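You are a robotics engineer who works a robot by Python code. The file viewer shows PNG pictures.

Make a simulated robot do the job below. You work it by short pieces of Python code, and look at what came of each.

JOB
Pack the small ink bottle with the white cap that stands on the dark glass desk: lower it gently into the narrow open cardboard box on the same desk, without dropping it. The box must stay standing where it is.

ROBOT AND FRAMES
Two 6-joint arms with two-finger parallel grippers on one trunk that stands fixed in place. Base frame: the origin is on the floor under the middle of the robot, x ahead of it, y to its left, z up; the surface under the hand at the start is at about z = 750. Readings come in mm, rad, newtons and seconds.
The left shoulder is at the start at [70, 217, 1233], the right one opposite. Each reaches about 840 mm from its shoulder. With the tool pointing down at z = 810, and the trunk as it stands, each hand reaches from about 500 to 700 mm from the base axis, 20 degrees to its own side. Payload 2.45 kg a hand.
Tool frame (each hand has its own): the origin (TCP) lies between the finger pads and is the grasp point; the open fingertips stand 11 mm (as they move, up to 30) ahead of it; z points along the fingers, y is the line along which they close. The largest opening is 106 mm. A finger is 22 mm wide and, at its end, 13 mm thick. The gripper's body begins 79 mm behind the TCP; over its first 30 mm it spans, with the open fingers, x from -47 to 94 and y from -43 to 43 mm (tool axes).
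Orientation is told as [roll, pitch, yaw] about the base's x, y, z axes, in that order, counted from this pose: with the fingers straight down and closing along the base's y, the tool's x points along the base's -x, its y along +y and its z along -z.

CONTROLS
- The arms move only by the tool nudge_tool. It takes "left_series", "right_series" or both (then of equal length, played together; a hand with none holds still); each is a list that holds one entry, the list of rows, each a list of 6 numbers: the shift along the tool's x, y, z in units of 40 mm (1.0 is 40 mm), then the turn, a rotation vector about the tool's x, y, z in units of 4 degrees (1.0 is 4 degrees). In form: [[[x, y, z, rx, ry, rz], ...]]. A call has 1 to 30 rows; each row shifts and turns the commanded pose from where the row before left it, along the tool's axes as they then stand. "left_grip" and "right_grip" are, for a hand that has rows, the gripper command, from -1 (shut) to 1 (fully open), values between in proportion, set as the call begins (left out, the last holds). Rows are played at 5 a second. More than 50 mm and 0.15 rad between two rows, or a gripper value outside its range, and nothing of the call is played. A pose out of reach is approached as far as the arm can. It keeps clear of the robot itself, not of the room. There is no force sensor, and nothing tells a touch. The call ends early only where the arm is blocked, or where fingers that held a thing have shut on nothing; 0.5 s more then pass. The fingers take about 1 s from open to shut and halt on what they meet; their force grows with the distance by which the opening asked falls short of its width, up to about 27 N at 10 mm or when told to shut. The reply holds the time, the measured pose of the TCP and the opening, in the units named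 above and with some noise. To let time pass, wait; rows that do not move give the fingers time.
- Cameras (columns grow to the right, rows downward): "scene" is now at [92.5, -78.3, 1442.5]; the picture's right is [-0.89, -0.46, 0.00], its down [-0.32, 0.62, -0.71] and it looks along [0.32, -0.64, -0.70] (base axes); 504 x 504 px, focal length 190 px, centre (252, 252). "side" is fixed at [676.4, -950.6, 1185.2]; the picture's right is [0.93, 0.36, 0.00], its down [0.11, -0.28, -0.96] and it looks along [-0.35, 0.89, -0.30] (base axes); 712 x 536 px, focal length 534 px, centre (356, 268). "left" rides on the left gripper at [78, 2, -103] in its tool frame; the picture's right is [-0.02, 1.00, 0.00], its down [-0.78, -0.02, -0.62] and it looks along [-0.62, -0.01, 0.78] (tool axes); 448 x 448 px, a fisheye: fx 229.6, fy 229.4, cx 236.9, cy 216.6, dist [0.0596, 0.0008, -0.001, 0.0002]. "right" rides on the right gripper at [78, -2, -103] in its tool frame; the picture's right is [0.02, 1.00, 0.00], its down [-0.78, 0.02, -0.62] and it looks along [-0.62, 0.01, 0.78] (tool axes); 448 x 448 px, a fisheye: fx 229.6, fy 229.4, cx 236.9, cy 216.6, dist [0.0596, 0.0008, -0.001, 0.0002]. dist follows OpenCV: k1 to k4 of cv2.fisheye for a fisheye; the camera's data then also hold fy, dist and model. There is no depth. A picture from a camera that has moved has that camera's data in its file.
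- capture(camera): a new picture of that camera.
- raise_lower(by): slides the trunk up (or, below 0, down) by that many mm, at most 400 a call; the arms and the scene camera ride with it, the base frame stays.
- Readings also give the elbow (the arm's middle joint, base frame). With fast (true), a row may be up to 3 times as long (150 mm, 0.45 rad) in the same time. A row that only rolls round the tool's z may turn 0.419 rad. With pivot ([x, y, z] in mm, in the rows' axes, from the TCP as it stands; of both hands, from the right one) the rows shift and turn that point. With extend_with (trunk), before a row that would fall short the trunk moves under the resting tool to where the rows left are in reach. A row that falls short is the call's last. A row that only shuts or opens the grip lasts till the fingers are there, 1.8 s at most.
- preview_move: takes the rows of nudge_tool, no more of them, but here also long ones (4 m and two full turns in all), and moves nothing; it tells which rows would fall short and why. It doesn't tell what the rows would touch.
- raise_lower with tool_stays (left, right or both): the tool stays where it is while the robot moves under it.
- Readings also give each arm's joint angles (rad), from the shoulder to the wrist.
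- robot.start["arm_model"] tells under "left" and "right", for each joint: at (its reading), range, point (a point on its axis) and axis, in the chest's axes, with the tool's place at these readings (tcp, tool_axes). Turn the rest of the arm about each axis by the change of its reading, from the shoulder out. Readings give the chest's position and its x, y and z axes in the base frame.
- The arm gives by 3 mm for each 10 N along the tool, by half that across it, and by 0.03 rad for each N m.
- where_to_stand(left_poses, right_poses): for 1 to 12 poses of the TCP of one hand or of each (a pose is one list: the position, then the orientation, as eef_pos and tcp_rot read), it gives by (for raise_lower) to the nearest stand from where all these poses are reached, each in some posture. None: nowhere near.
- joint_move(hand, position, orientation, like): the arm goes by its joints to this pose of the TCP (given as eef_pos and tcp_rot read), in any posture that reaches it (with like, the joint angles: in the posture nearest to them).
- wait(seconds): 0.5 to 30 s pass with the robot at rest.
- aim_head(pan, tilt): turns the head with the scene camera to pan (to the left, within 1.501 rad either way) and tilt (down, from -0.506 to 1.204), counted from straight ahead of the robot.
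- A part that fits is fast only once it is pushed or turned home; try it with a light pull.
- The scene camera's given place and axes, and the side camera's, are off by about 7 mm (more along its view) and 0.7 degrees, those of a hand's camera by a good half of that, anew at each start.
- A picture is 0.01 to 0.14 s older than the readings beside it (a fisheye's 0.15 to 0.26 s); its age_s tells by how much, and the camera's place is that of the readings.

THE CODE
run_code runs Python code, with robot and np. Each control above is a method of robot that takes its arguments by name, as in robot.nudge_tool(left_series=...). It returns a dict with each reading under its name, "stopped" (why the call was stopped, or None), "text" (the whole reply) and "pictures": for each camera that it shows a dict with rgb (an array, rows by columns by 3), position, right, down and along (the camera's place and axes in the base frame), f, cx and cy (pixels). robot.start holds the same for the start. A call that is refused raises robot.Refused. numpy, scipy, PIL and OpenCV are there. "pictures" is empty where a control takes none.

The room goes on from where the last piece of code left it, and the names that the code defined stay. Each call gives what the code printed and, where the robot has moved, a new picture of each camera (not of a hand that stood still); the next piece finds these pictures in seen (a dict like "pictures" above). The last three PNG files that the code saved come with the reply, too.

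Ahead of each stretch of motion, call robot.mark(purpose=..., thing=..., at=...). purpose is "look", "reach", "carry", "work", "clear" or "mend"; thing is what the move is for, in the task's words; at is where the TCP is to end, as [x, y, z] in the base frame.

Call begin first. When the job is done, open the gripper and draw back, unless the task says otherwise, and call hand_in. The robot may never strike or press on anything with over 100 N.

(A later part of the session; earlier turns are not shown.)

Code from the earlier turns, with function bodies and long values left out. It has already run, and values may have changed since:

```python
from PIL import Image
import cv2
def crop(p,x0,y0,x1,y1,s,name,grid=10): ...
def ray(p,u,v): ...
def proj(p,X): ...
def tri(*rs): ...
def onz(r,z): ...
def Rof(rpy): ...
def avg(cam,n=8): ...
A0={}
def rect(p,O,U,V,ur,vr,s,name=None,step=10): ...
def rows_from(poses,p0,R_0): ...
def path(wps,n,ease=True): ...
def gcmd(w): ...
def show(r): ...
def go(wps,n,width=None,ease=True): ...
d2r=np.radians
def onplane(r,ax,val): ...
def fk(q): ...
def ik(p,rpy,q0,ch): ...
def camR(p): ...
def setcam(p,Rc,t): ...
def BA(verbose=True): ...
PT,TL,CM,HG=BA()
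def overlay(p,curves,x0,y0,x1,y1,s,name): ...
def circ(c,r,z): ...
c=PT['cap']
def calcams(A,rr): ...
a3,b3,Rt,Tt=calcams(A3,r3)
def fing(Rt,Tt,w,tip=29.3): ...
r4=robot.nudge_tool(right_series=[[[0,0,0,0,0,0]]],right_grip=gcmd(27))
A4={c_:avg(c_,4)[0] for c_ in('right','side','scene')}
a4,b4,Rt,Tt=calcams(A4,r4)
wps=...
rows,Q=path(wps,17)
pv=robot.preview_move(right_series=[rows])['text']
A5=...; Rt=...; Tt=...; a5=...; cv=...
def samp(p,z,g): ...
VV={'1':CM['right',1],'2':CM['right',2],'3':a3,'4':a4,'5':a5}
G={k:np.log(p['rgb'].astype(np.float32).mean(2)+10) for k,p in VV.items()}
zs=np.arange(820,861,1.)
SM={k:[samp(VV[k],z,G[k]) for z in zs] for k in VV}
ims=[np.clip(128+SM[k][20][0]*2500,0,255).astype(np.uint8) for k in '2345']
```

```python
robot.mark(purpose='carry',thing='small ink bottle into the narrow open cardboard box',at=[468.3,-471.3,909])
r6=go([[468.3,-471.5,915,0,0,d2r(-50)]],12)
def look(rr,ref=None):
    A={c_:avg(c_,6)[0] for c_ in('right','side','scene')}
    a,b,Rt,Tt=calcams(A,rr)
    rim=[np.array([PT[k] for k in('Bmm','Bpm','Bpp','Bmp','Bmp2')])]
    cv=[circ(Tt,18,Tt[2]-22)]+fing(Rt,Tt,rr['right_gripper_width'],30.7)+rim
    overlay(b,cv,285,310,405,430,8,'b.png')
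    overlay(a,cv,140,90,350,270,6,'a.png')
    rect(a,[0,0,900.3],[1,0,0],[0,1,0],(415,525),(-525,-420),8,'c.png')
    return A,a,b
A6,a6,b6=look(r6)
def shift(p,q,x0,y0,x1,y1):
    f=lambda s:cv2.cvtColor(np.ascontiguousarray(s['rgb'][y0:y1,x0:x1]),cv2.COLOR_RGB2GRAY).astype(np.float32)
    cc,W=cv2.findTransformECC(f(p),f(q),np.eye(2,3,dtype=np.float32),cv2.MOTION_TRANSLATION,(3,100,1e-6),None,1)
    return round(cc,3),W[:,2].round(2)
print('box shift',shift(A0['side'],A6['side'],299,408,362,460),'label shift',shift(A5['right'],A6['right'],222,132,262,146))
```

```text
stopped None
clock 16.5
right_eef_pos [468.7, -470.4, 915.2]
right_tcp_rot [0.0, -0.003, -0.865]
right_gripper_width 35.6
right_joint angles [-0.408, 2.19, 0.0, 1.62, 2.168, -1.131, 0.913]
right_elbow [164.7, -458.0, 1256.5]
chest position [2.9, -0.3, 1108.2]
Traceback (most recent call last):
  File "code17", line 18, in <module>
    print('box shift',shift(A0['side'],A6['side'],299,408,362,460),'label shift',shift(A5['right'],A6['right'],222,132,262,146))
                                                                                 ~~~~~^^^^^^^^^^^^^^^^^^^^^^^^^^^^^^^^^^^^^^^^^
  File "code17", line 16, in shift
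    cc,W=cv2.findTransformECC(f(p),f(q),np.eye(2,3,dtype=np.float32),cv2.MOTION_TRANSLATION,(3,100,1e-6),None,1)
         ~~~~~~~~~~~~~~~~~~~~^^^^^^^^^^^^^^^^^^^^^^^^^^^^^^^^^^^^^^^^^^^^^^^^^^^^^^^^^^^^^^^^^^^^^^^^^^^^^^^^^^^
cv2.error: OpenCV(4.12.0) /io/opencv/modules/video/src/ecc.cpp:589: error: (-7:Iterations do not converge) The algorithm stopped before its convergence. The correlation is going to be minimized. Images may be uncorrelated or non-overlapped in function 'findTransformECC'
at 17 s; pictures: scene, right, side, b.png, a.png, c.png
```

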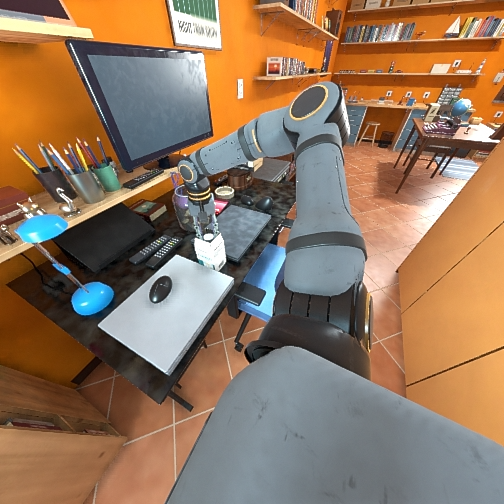

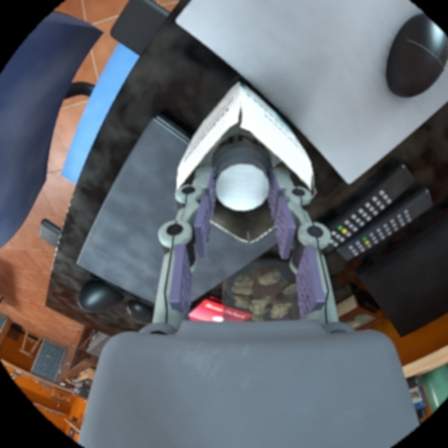

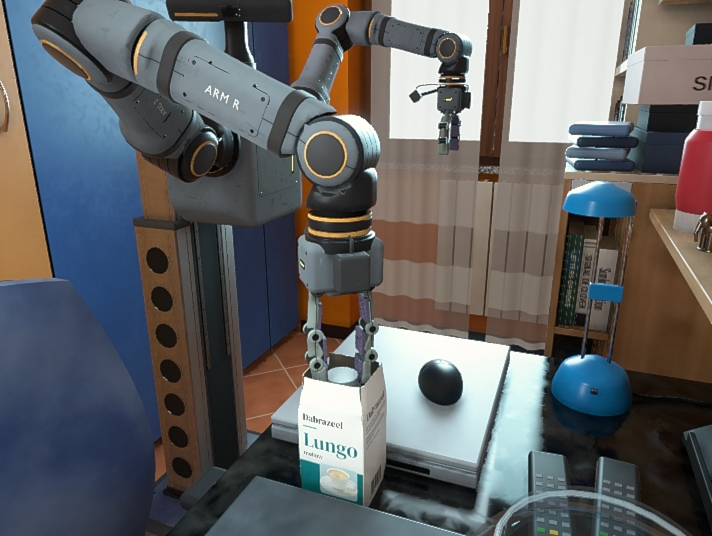

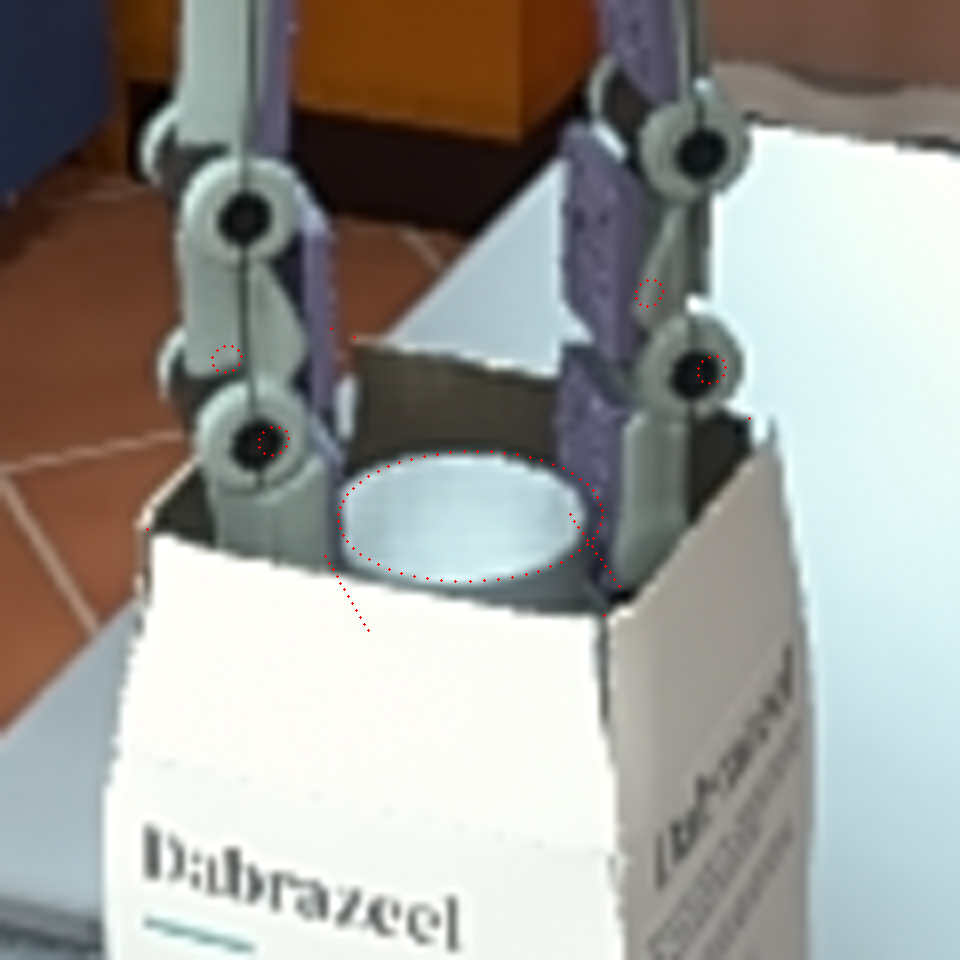

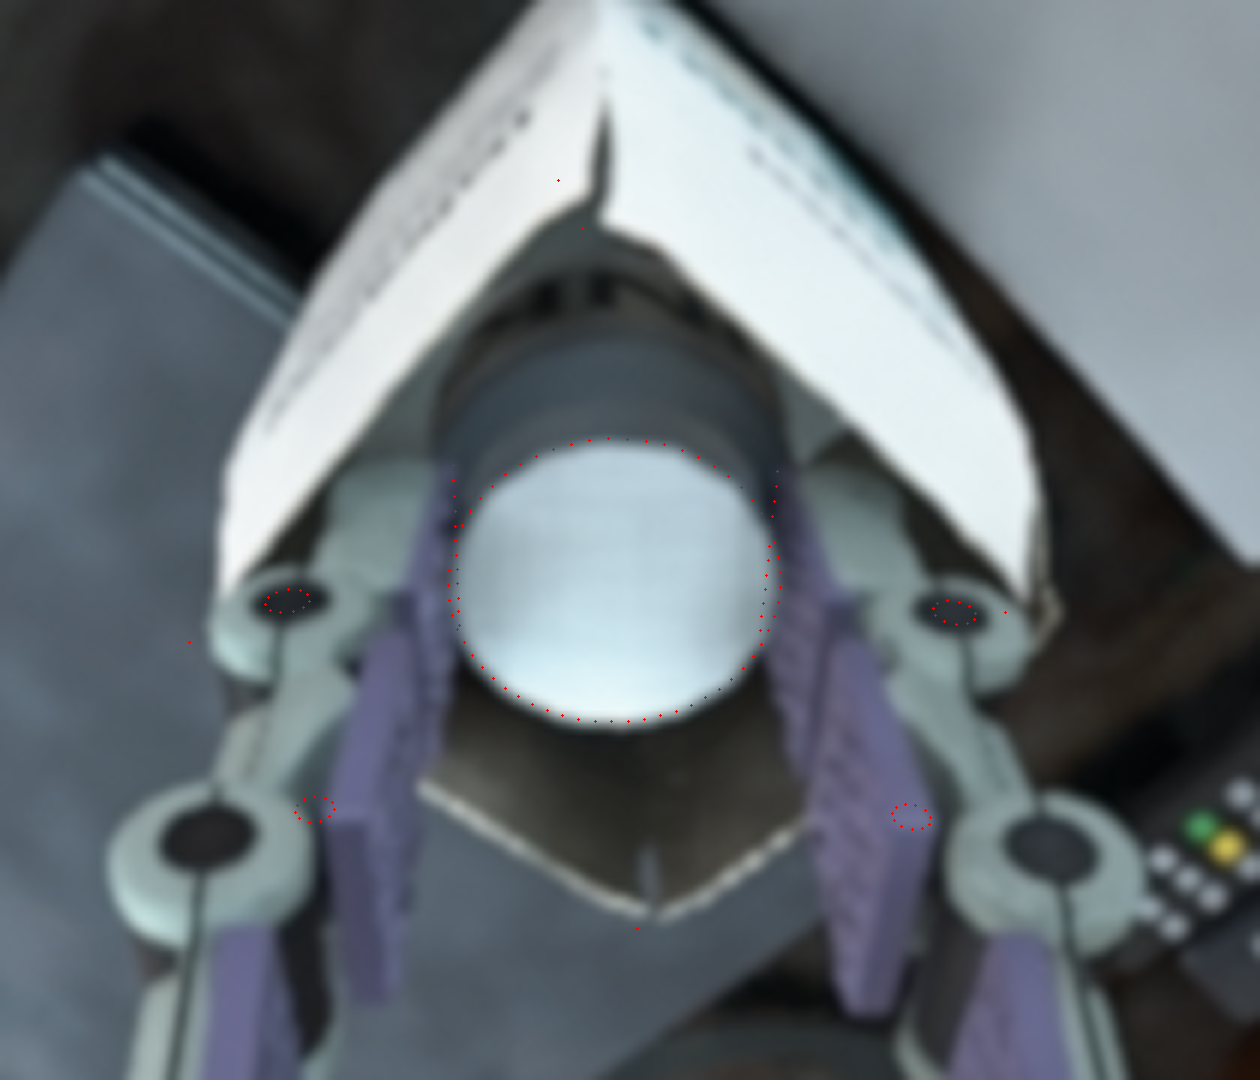

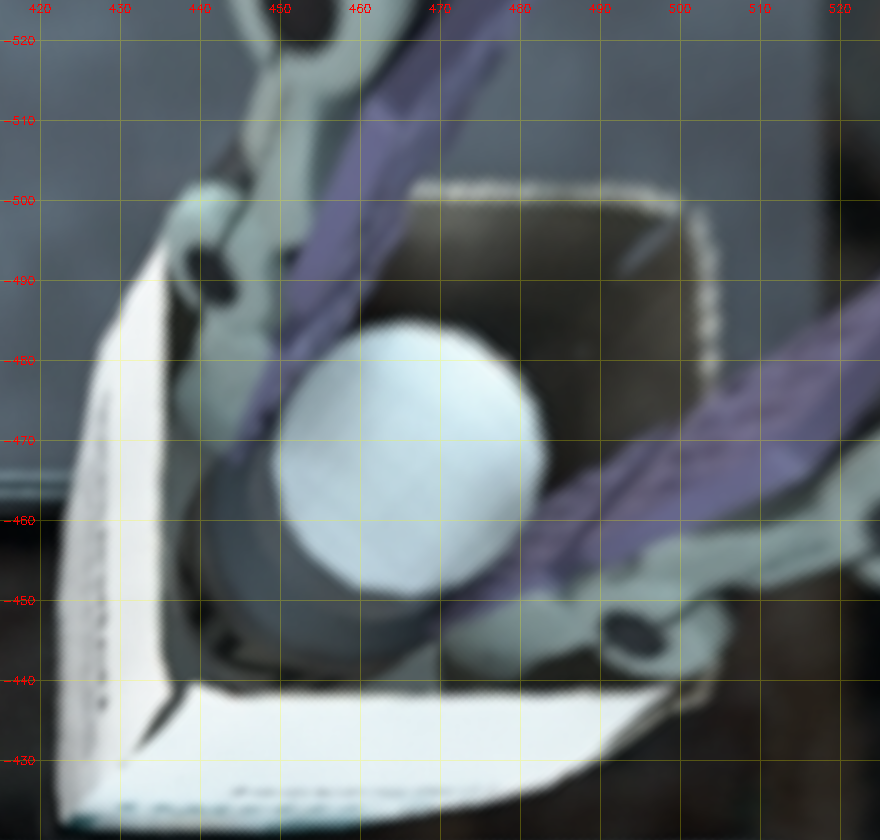

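```python
print('box shift before',shift(A0['side'],A6['side'],299,408,362,460))
robot.mark(purpose='carry',thing='small ink bottle into the narrow open cardboard box',at=[469.5,-470,907])
r7=go([[469.3,-471.0,907,0,0,d2r(-50)]],4)
A7,a7,b7=look(r7)
for nm,args in(('box',(A0['side'],A7['side'],299,408,362,460)),('cap in hand',(A6['right'],A7['right'],212,156,272,216)),('hand in side',(A6['side'],A7['side'],305,205,378,270))):
    try: print(nm,shift(*args))
    except Exception as e: print(nm,'no match')
print(proj(b7,[[469,-500,1030],[470,-499.5,1022]]))
```

```text
box shift before (1.0, array([-0., -0.], dtype=float32))
stopped None
clock 17.6
right_eef_pos [469.7, -470.3, 907.9]
right_tcp_rot [0.0, -0.005, -0.865]
right_gripper_width 35.6
right_joint angles [-0.429, 2.194, 0.0, 1.618, 2.171, -1.112, 0.911]
right_elbow [168.8, -455.8, 1252.9]
chest position [3.0, -0.2, 1108.2]
box (1.0, array([ 0., -0.], dtype=float32))
cap in hand (0.995, array([0.05, 0.24], dtype=float32))
hand in side (0.962, array([1.15, 7.56], dtype=float32))
[[329.79 261.62]
 [331.11 269.47]]
at 18 s; pictures: scene, right, side, b.png, a.png, c.png
```

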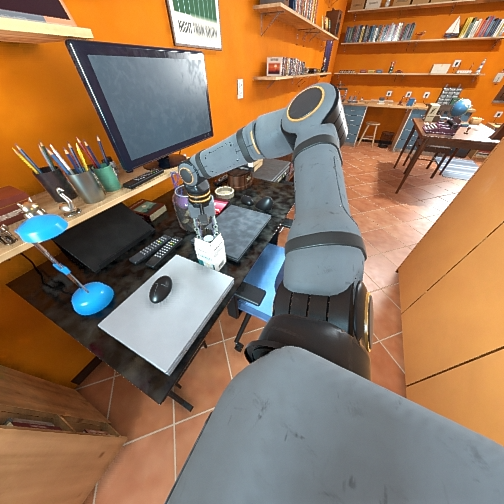

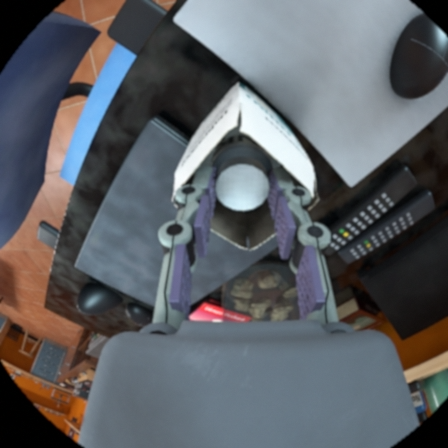

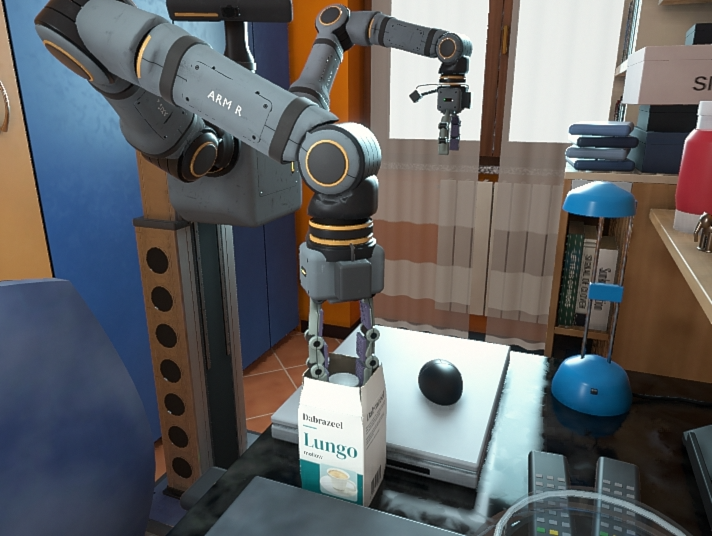

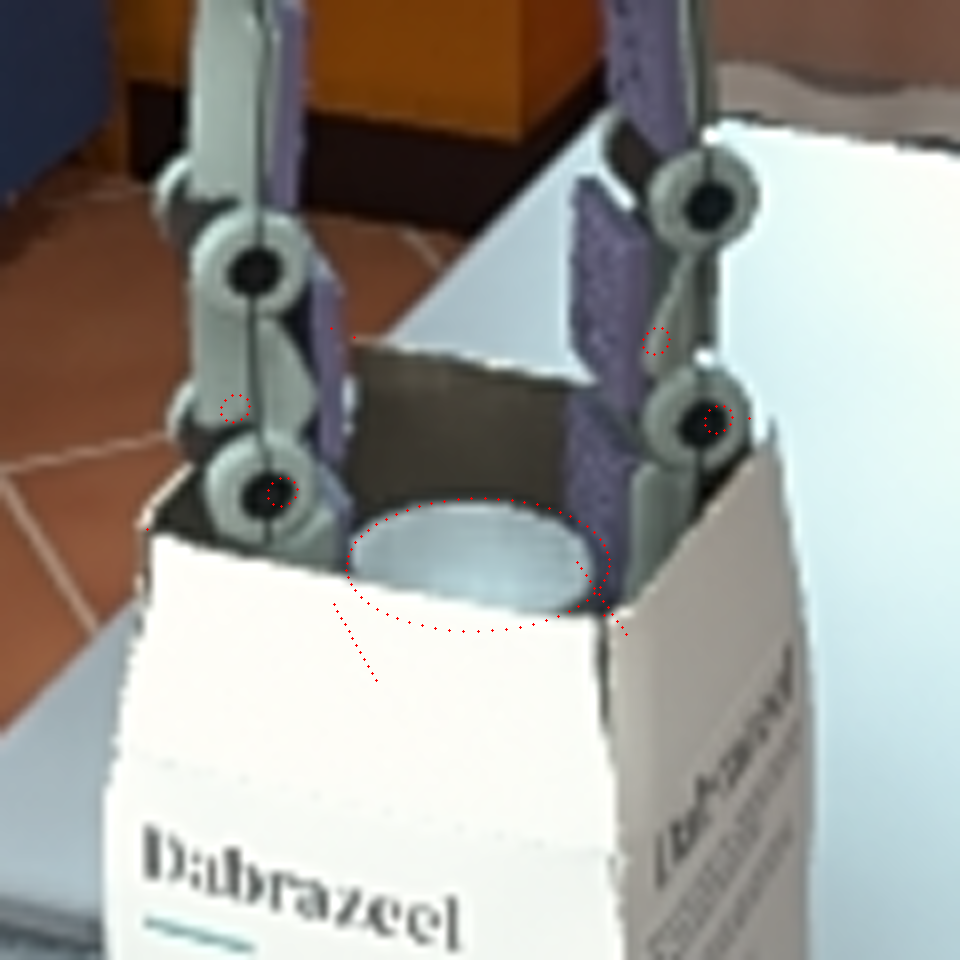

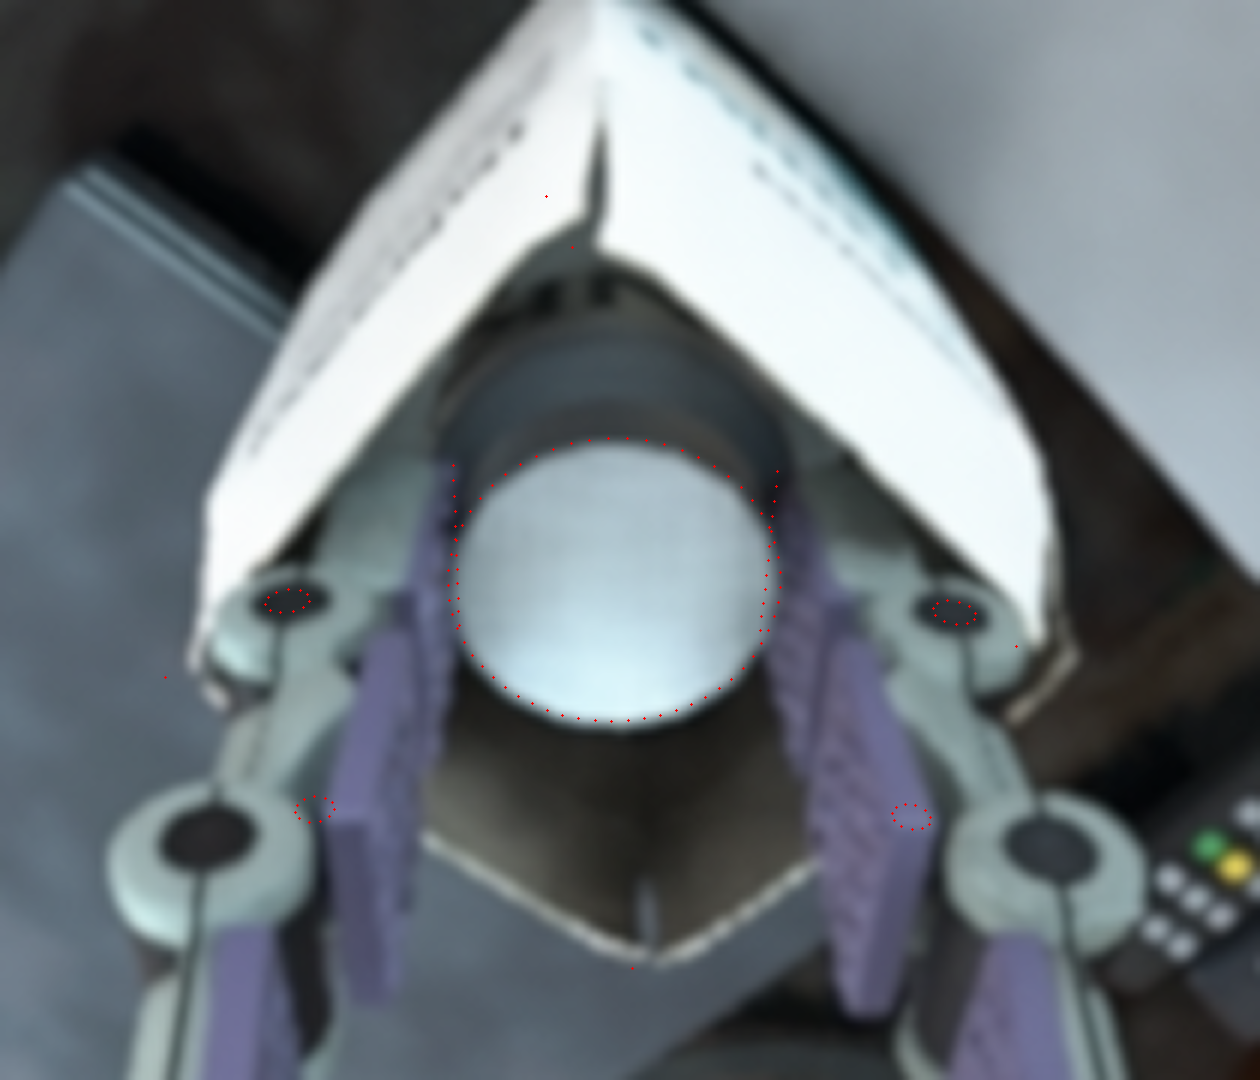

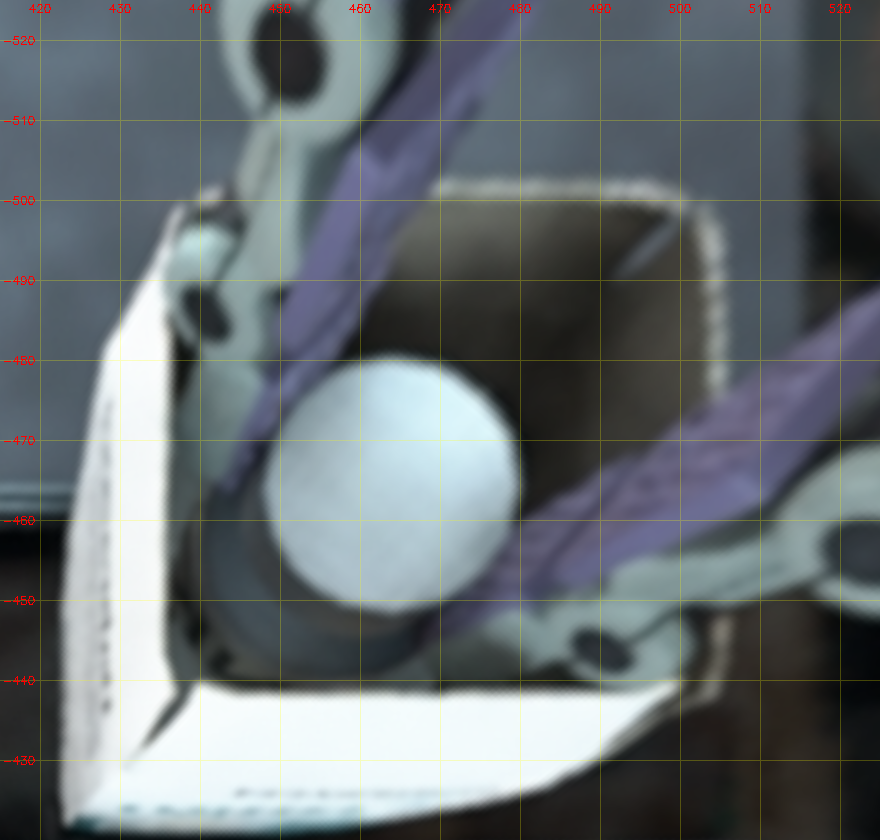

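```python
robot.mark(purpose='carry',thing='small ink bottle into the narrow open cardboard box',at=[470,-470,904])
r8=go([[469.8,-470.8,903.5,0,0,d2r(-50)]],2)
A8,a8,b8=look(r8)
for nm,args in(('box',(A0['side'],A8['side'],299,408,362,460)),('cap in hand',(A7['right'],A8['right'],212,156,272,216)),('hand in side',(A7['side'],A8['side'],305,212,378,277))):
    try: print(nm,shift(*args))
    except Exception as e: print(nm,'no match')
```

```text
stopped None
clock 18.4
right_eef_pos [470.3, -471.1, 903.5]
right_tcp_rot [0.0, -0.003, -0.865]
right_gripper_width 35.6
right_joint angles [-0.445, 2.197, 0.0, 1.618, 2.175, -1.096, 0.911]
right_elbow [172.3, -459.0, 1253.0]
chest position [2.9, -0.2, 1108.2]
box (1.0, array([0., 0.], dtype=float32))
cap in hand (0.993, array([-0.08,  0.08], dtype=float32))
hand in side (0.967, array([0.62, 4.95], dtype=float32))
at 18 s; pictures: scene, right, side, b.png, a.png, c.png
```

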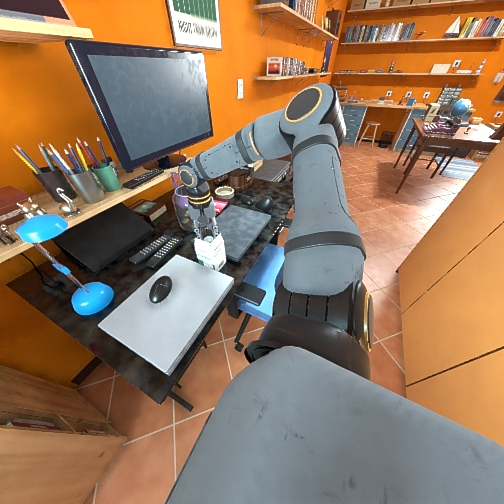

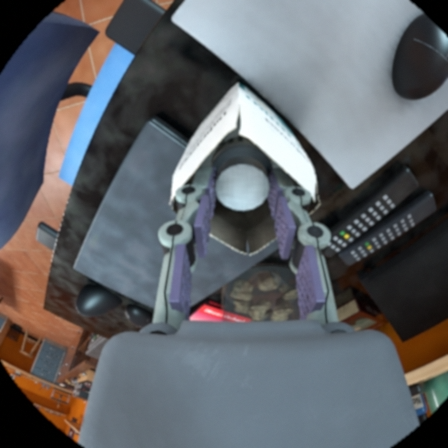

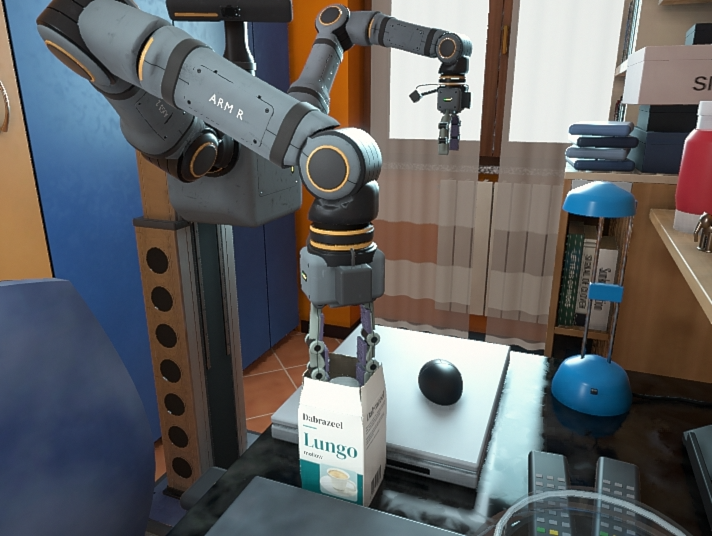

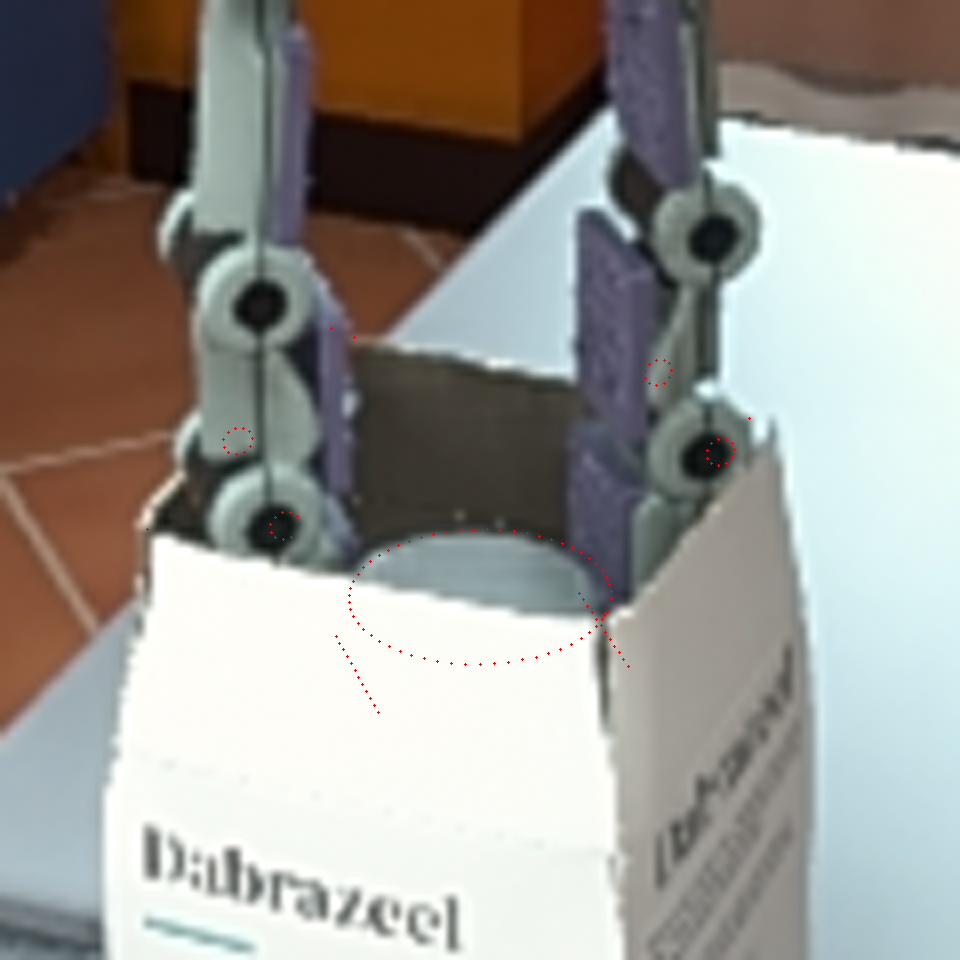

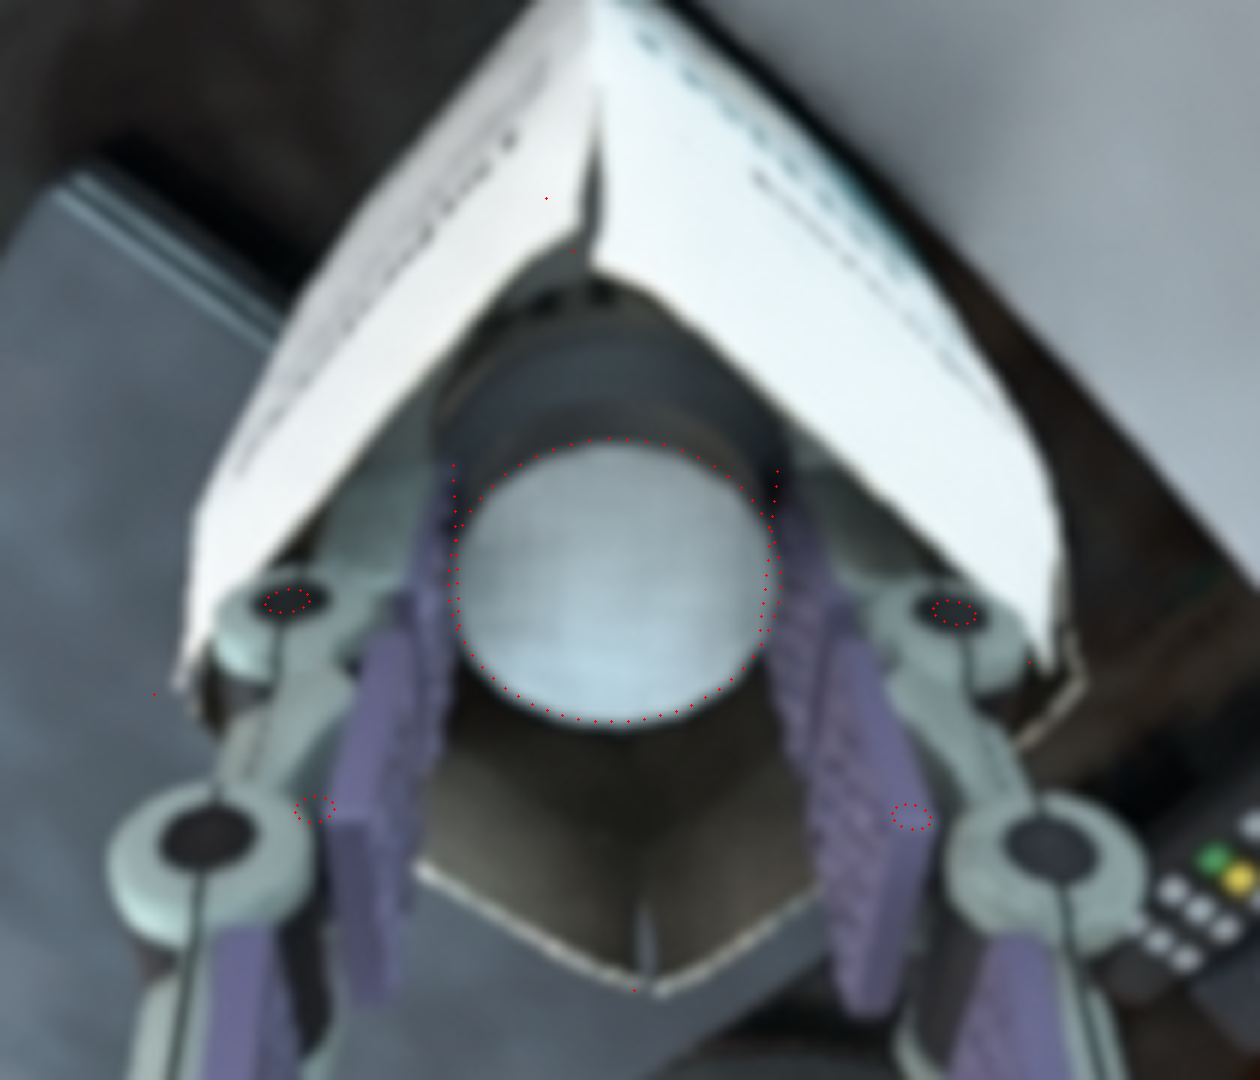

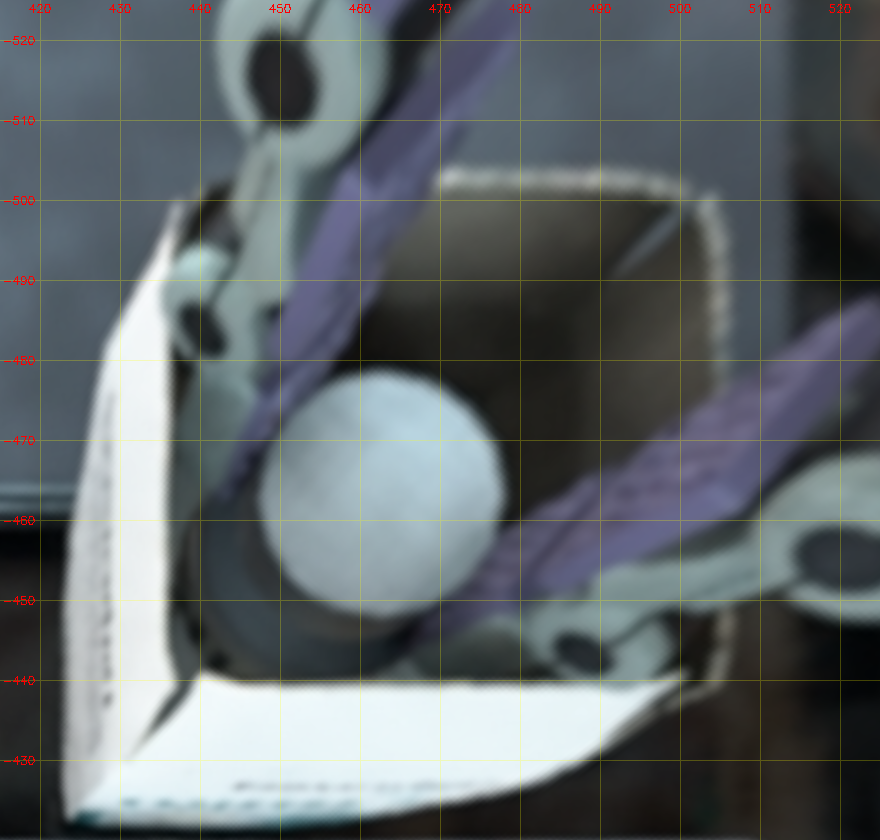

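```python
robot.mark(purpose='carry',thing='small ink bottle into the narrow open cardboard box',at=[470,-470.5,898.5])
r9=go([[469.8,-470.8,898.5,0,0,d2r(-50)]],3)
A9,a9,b9=look(r9)
def cmp(Aa,Ab,y=217):
    for nm,args in(('box',(A0['side'],Ab['side'],299,408,362,460)),('cap in hand',(Aa['right'],Ab['right'],212,156,272,216)),('hand in side',(Aa['side'],Ab['side'],305,y,378,y+65))):
        try: print(nm,shift(*args))
        except Exception as e: print(nm,'no match')
cmp(A8,A9)
```

```text
stopped None
clock 19.5
right_eef_pos [471.0, -468.3, 897.7]
right_tcp_rot [-0.001, -0.002, -0.865]
right_gripper_width 35.6
right_joint angles [-0.457, 2.201, 0.0, 1.621, 2.176, -1.082, 0.915]
right_elbow [172.1, -454.8, 1251.7]
chest position [2.9, -0.2, 1108.2]
box (1.0, array([-0.,  0.], dtype=float32))
cap in hand (0.926, array([-0.74,  0.67], dtype=float32))
hand in side (0.981, array([0.61, 4.94], dtype=float32))
at 19 s; pictures: scene, right, side, b.png, a.png, c.png
```

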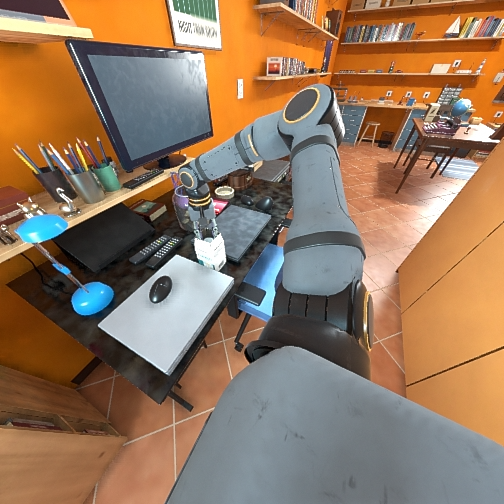

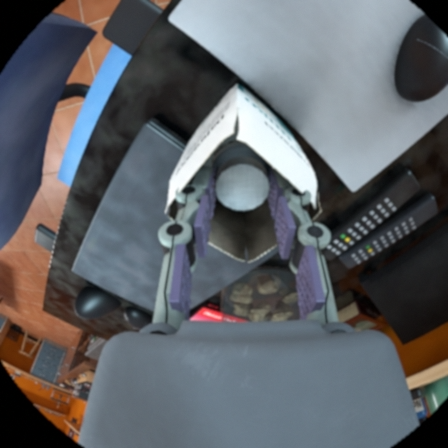

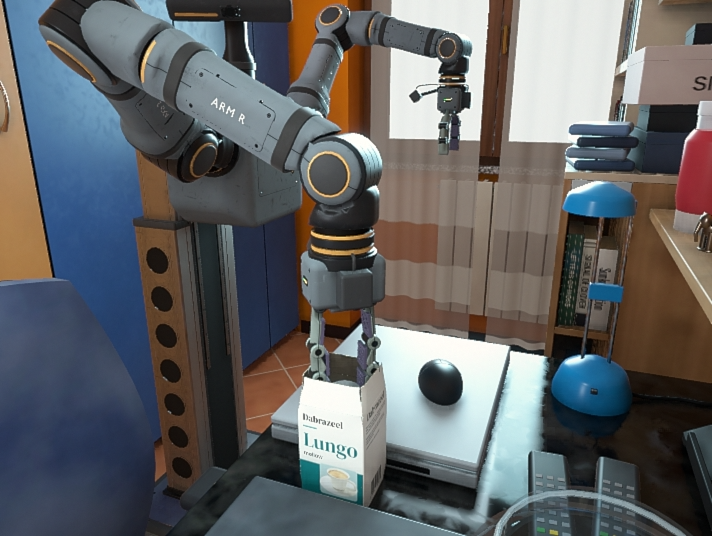

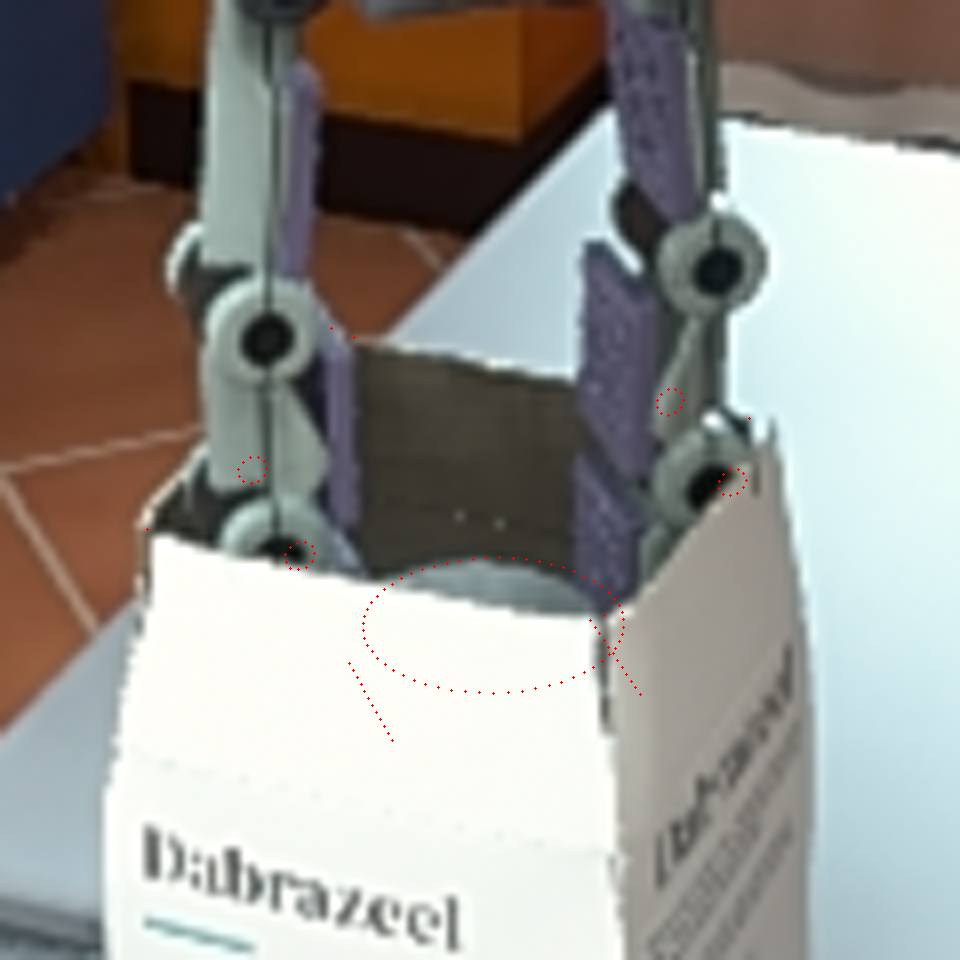

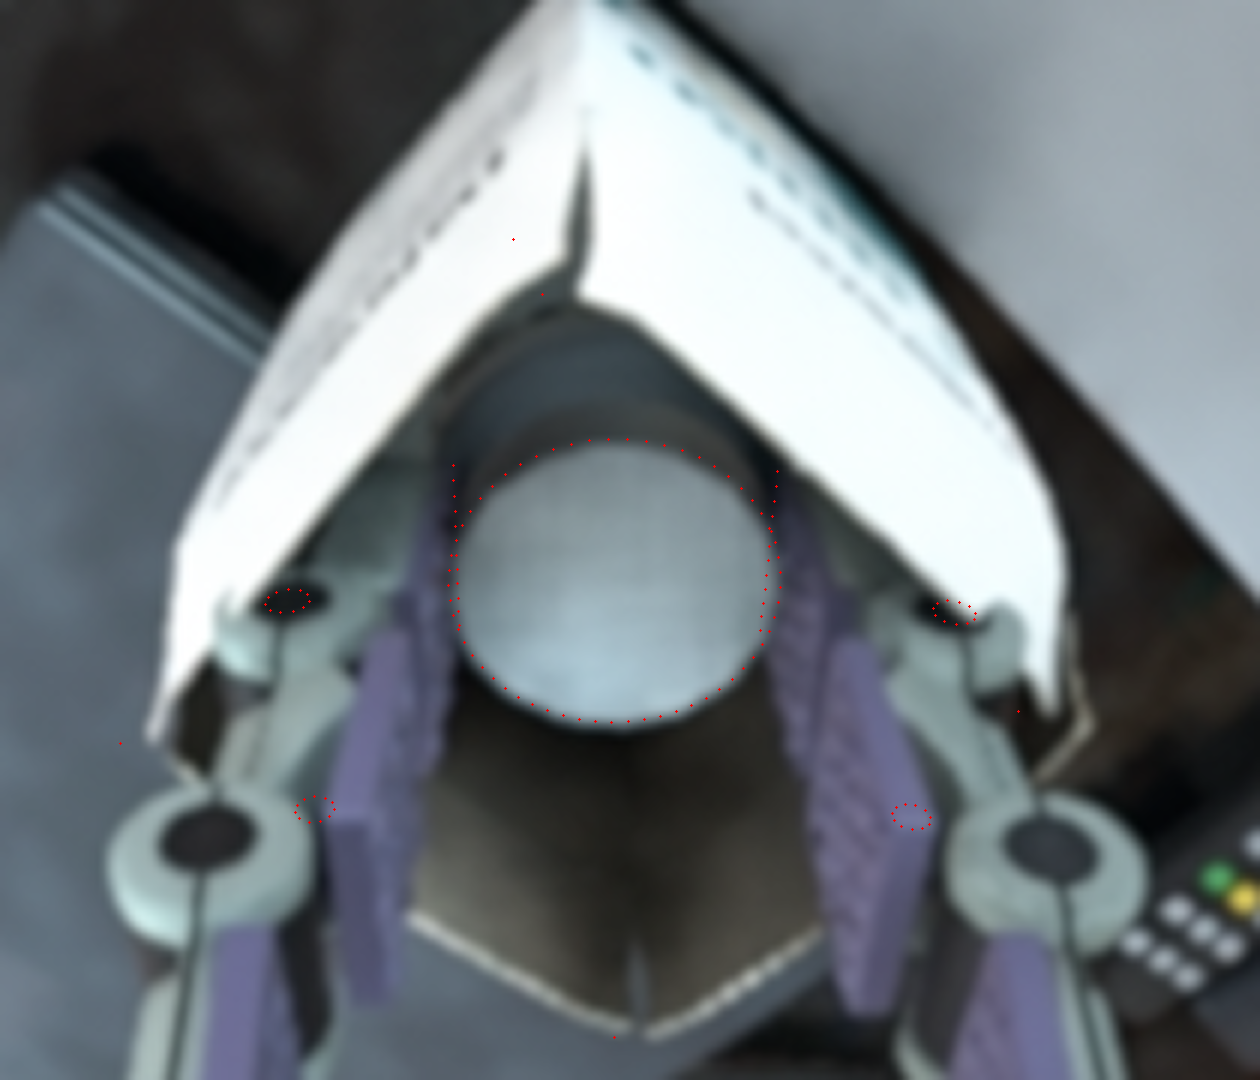

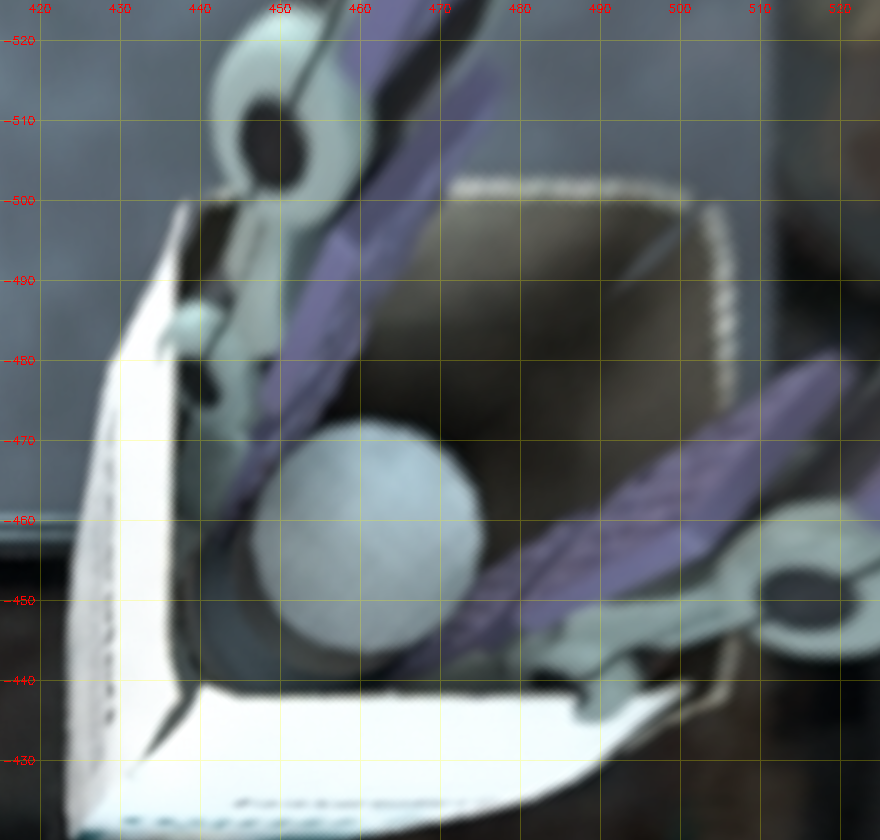

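```python
robot.mark(purpose='carry',thing='small ink bottle into the narrow open cardboard box',at=[470,-470.5,891.5])
r10=go([[469.6,-471.4,891.5,0,0,d2r(-50)]],4)
A10,a10,b10=look(r10)
cmp(A9,A10,222)
```

```text
stopped None
clock 20.6
right_eef_pos [470.8, -469.8, 890.8]
right_tcp_rot [-0.001, -0.001, -0.867]
right_gripper_width 35.6
right_joint angles [-0.476, 2.201, 0.0, 1.618, 2.176, -1.063, 0.911]
right_elbow [177.1, -454.4, 1251.3]
chest position [3.0, -0.2, 1108.2]
box (1.0, array([-0., -0.], dtype=float32))
cap in hand (0.936, array([-1.36,  0.92], dtype=float32))
hand in side (0.976, array([0.22, 7.3 ], dtype=float32))
at 21 s; pictures: scene, right, side, b.png, a.png, c.png
```

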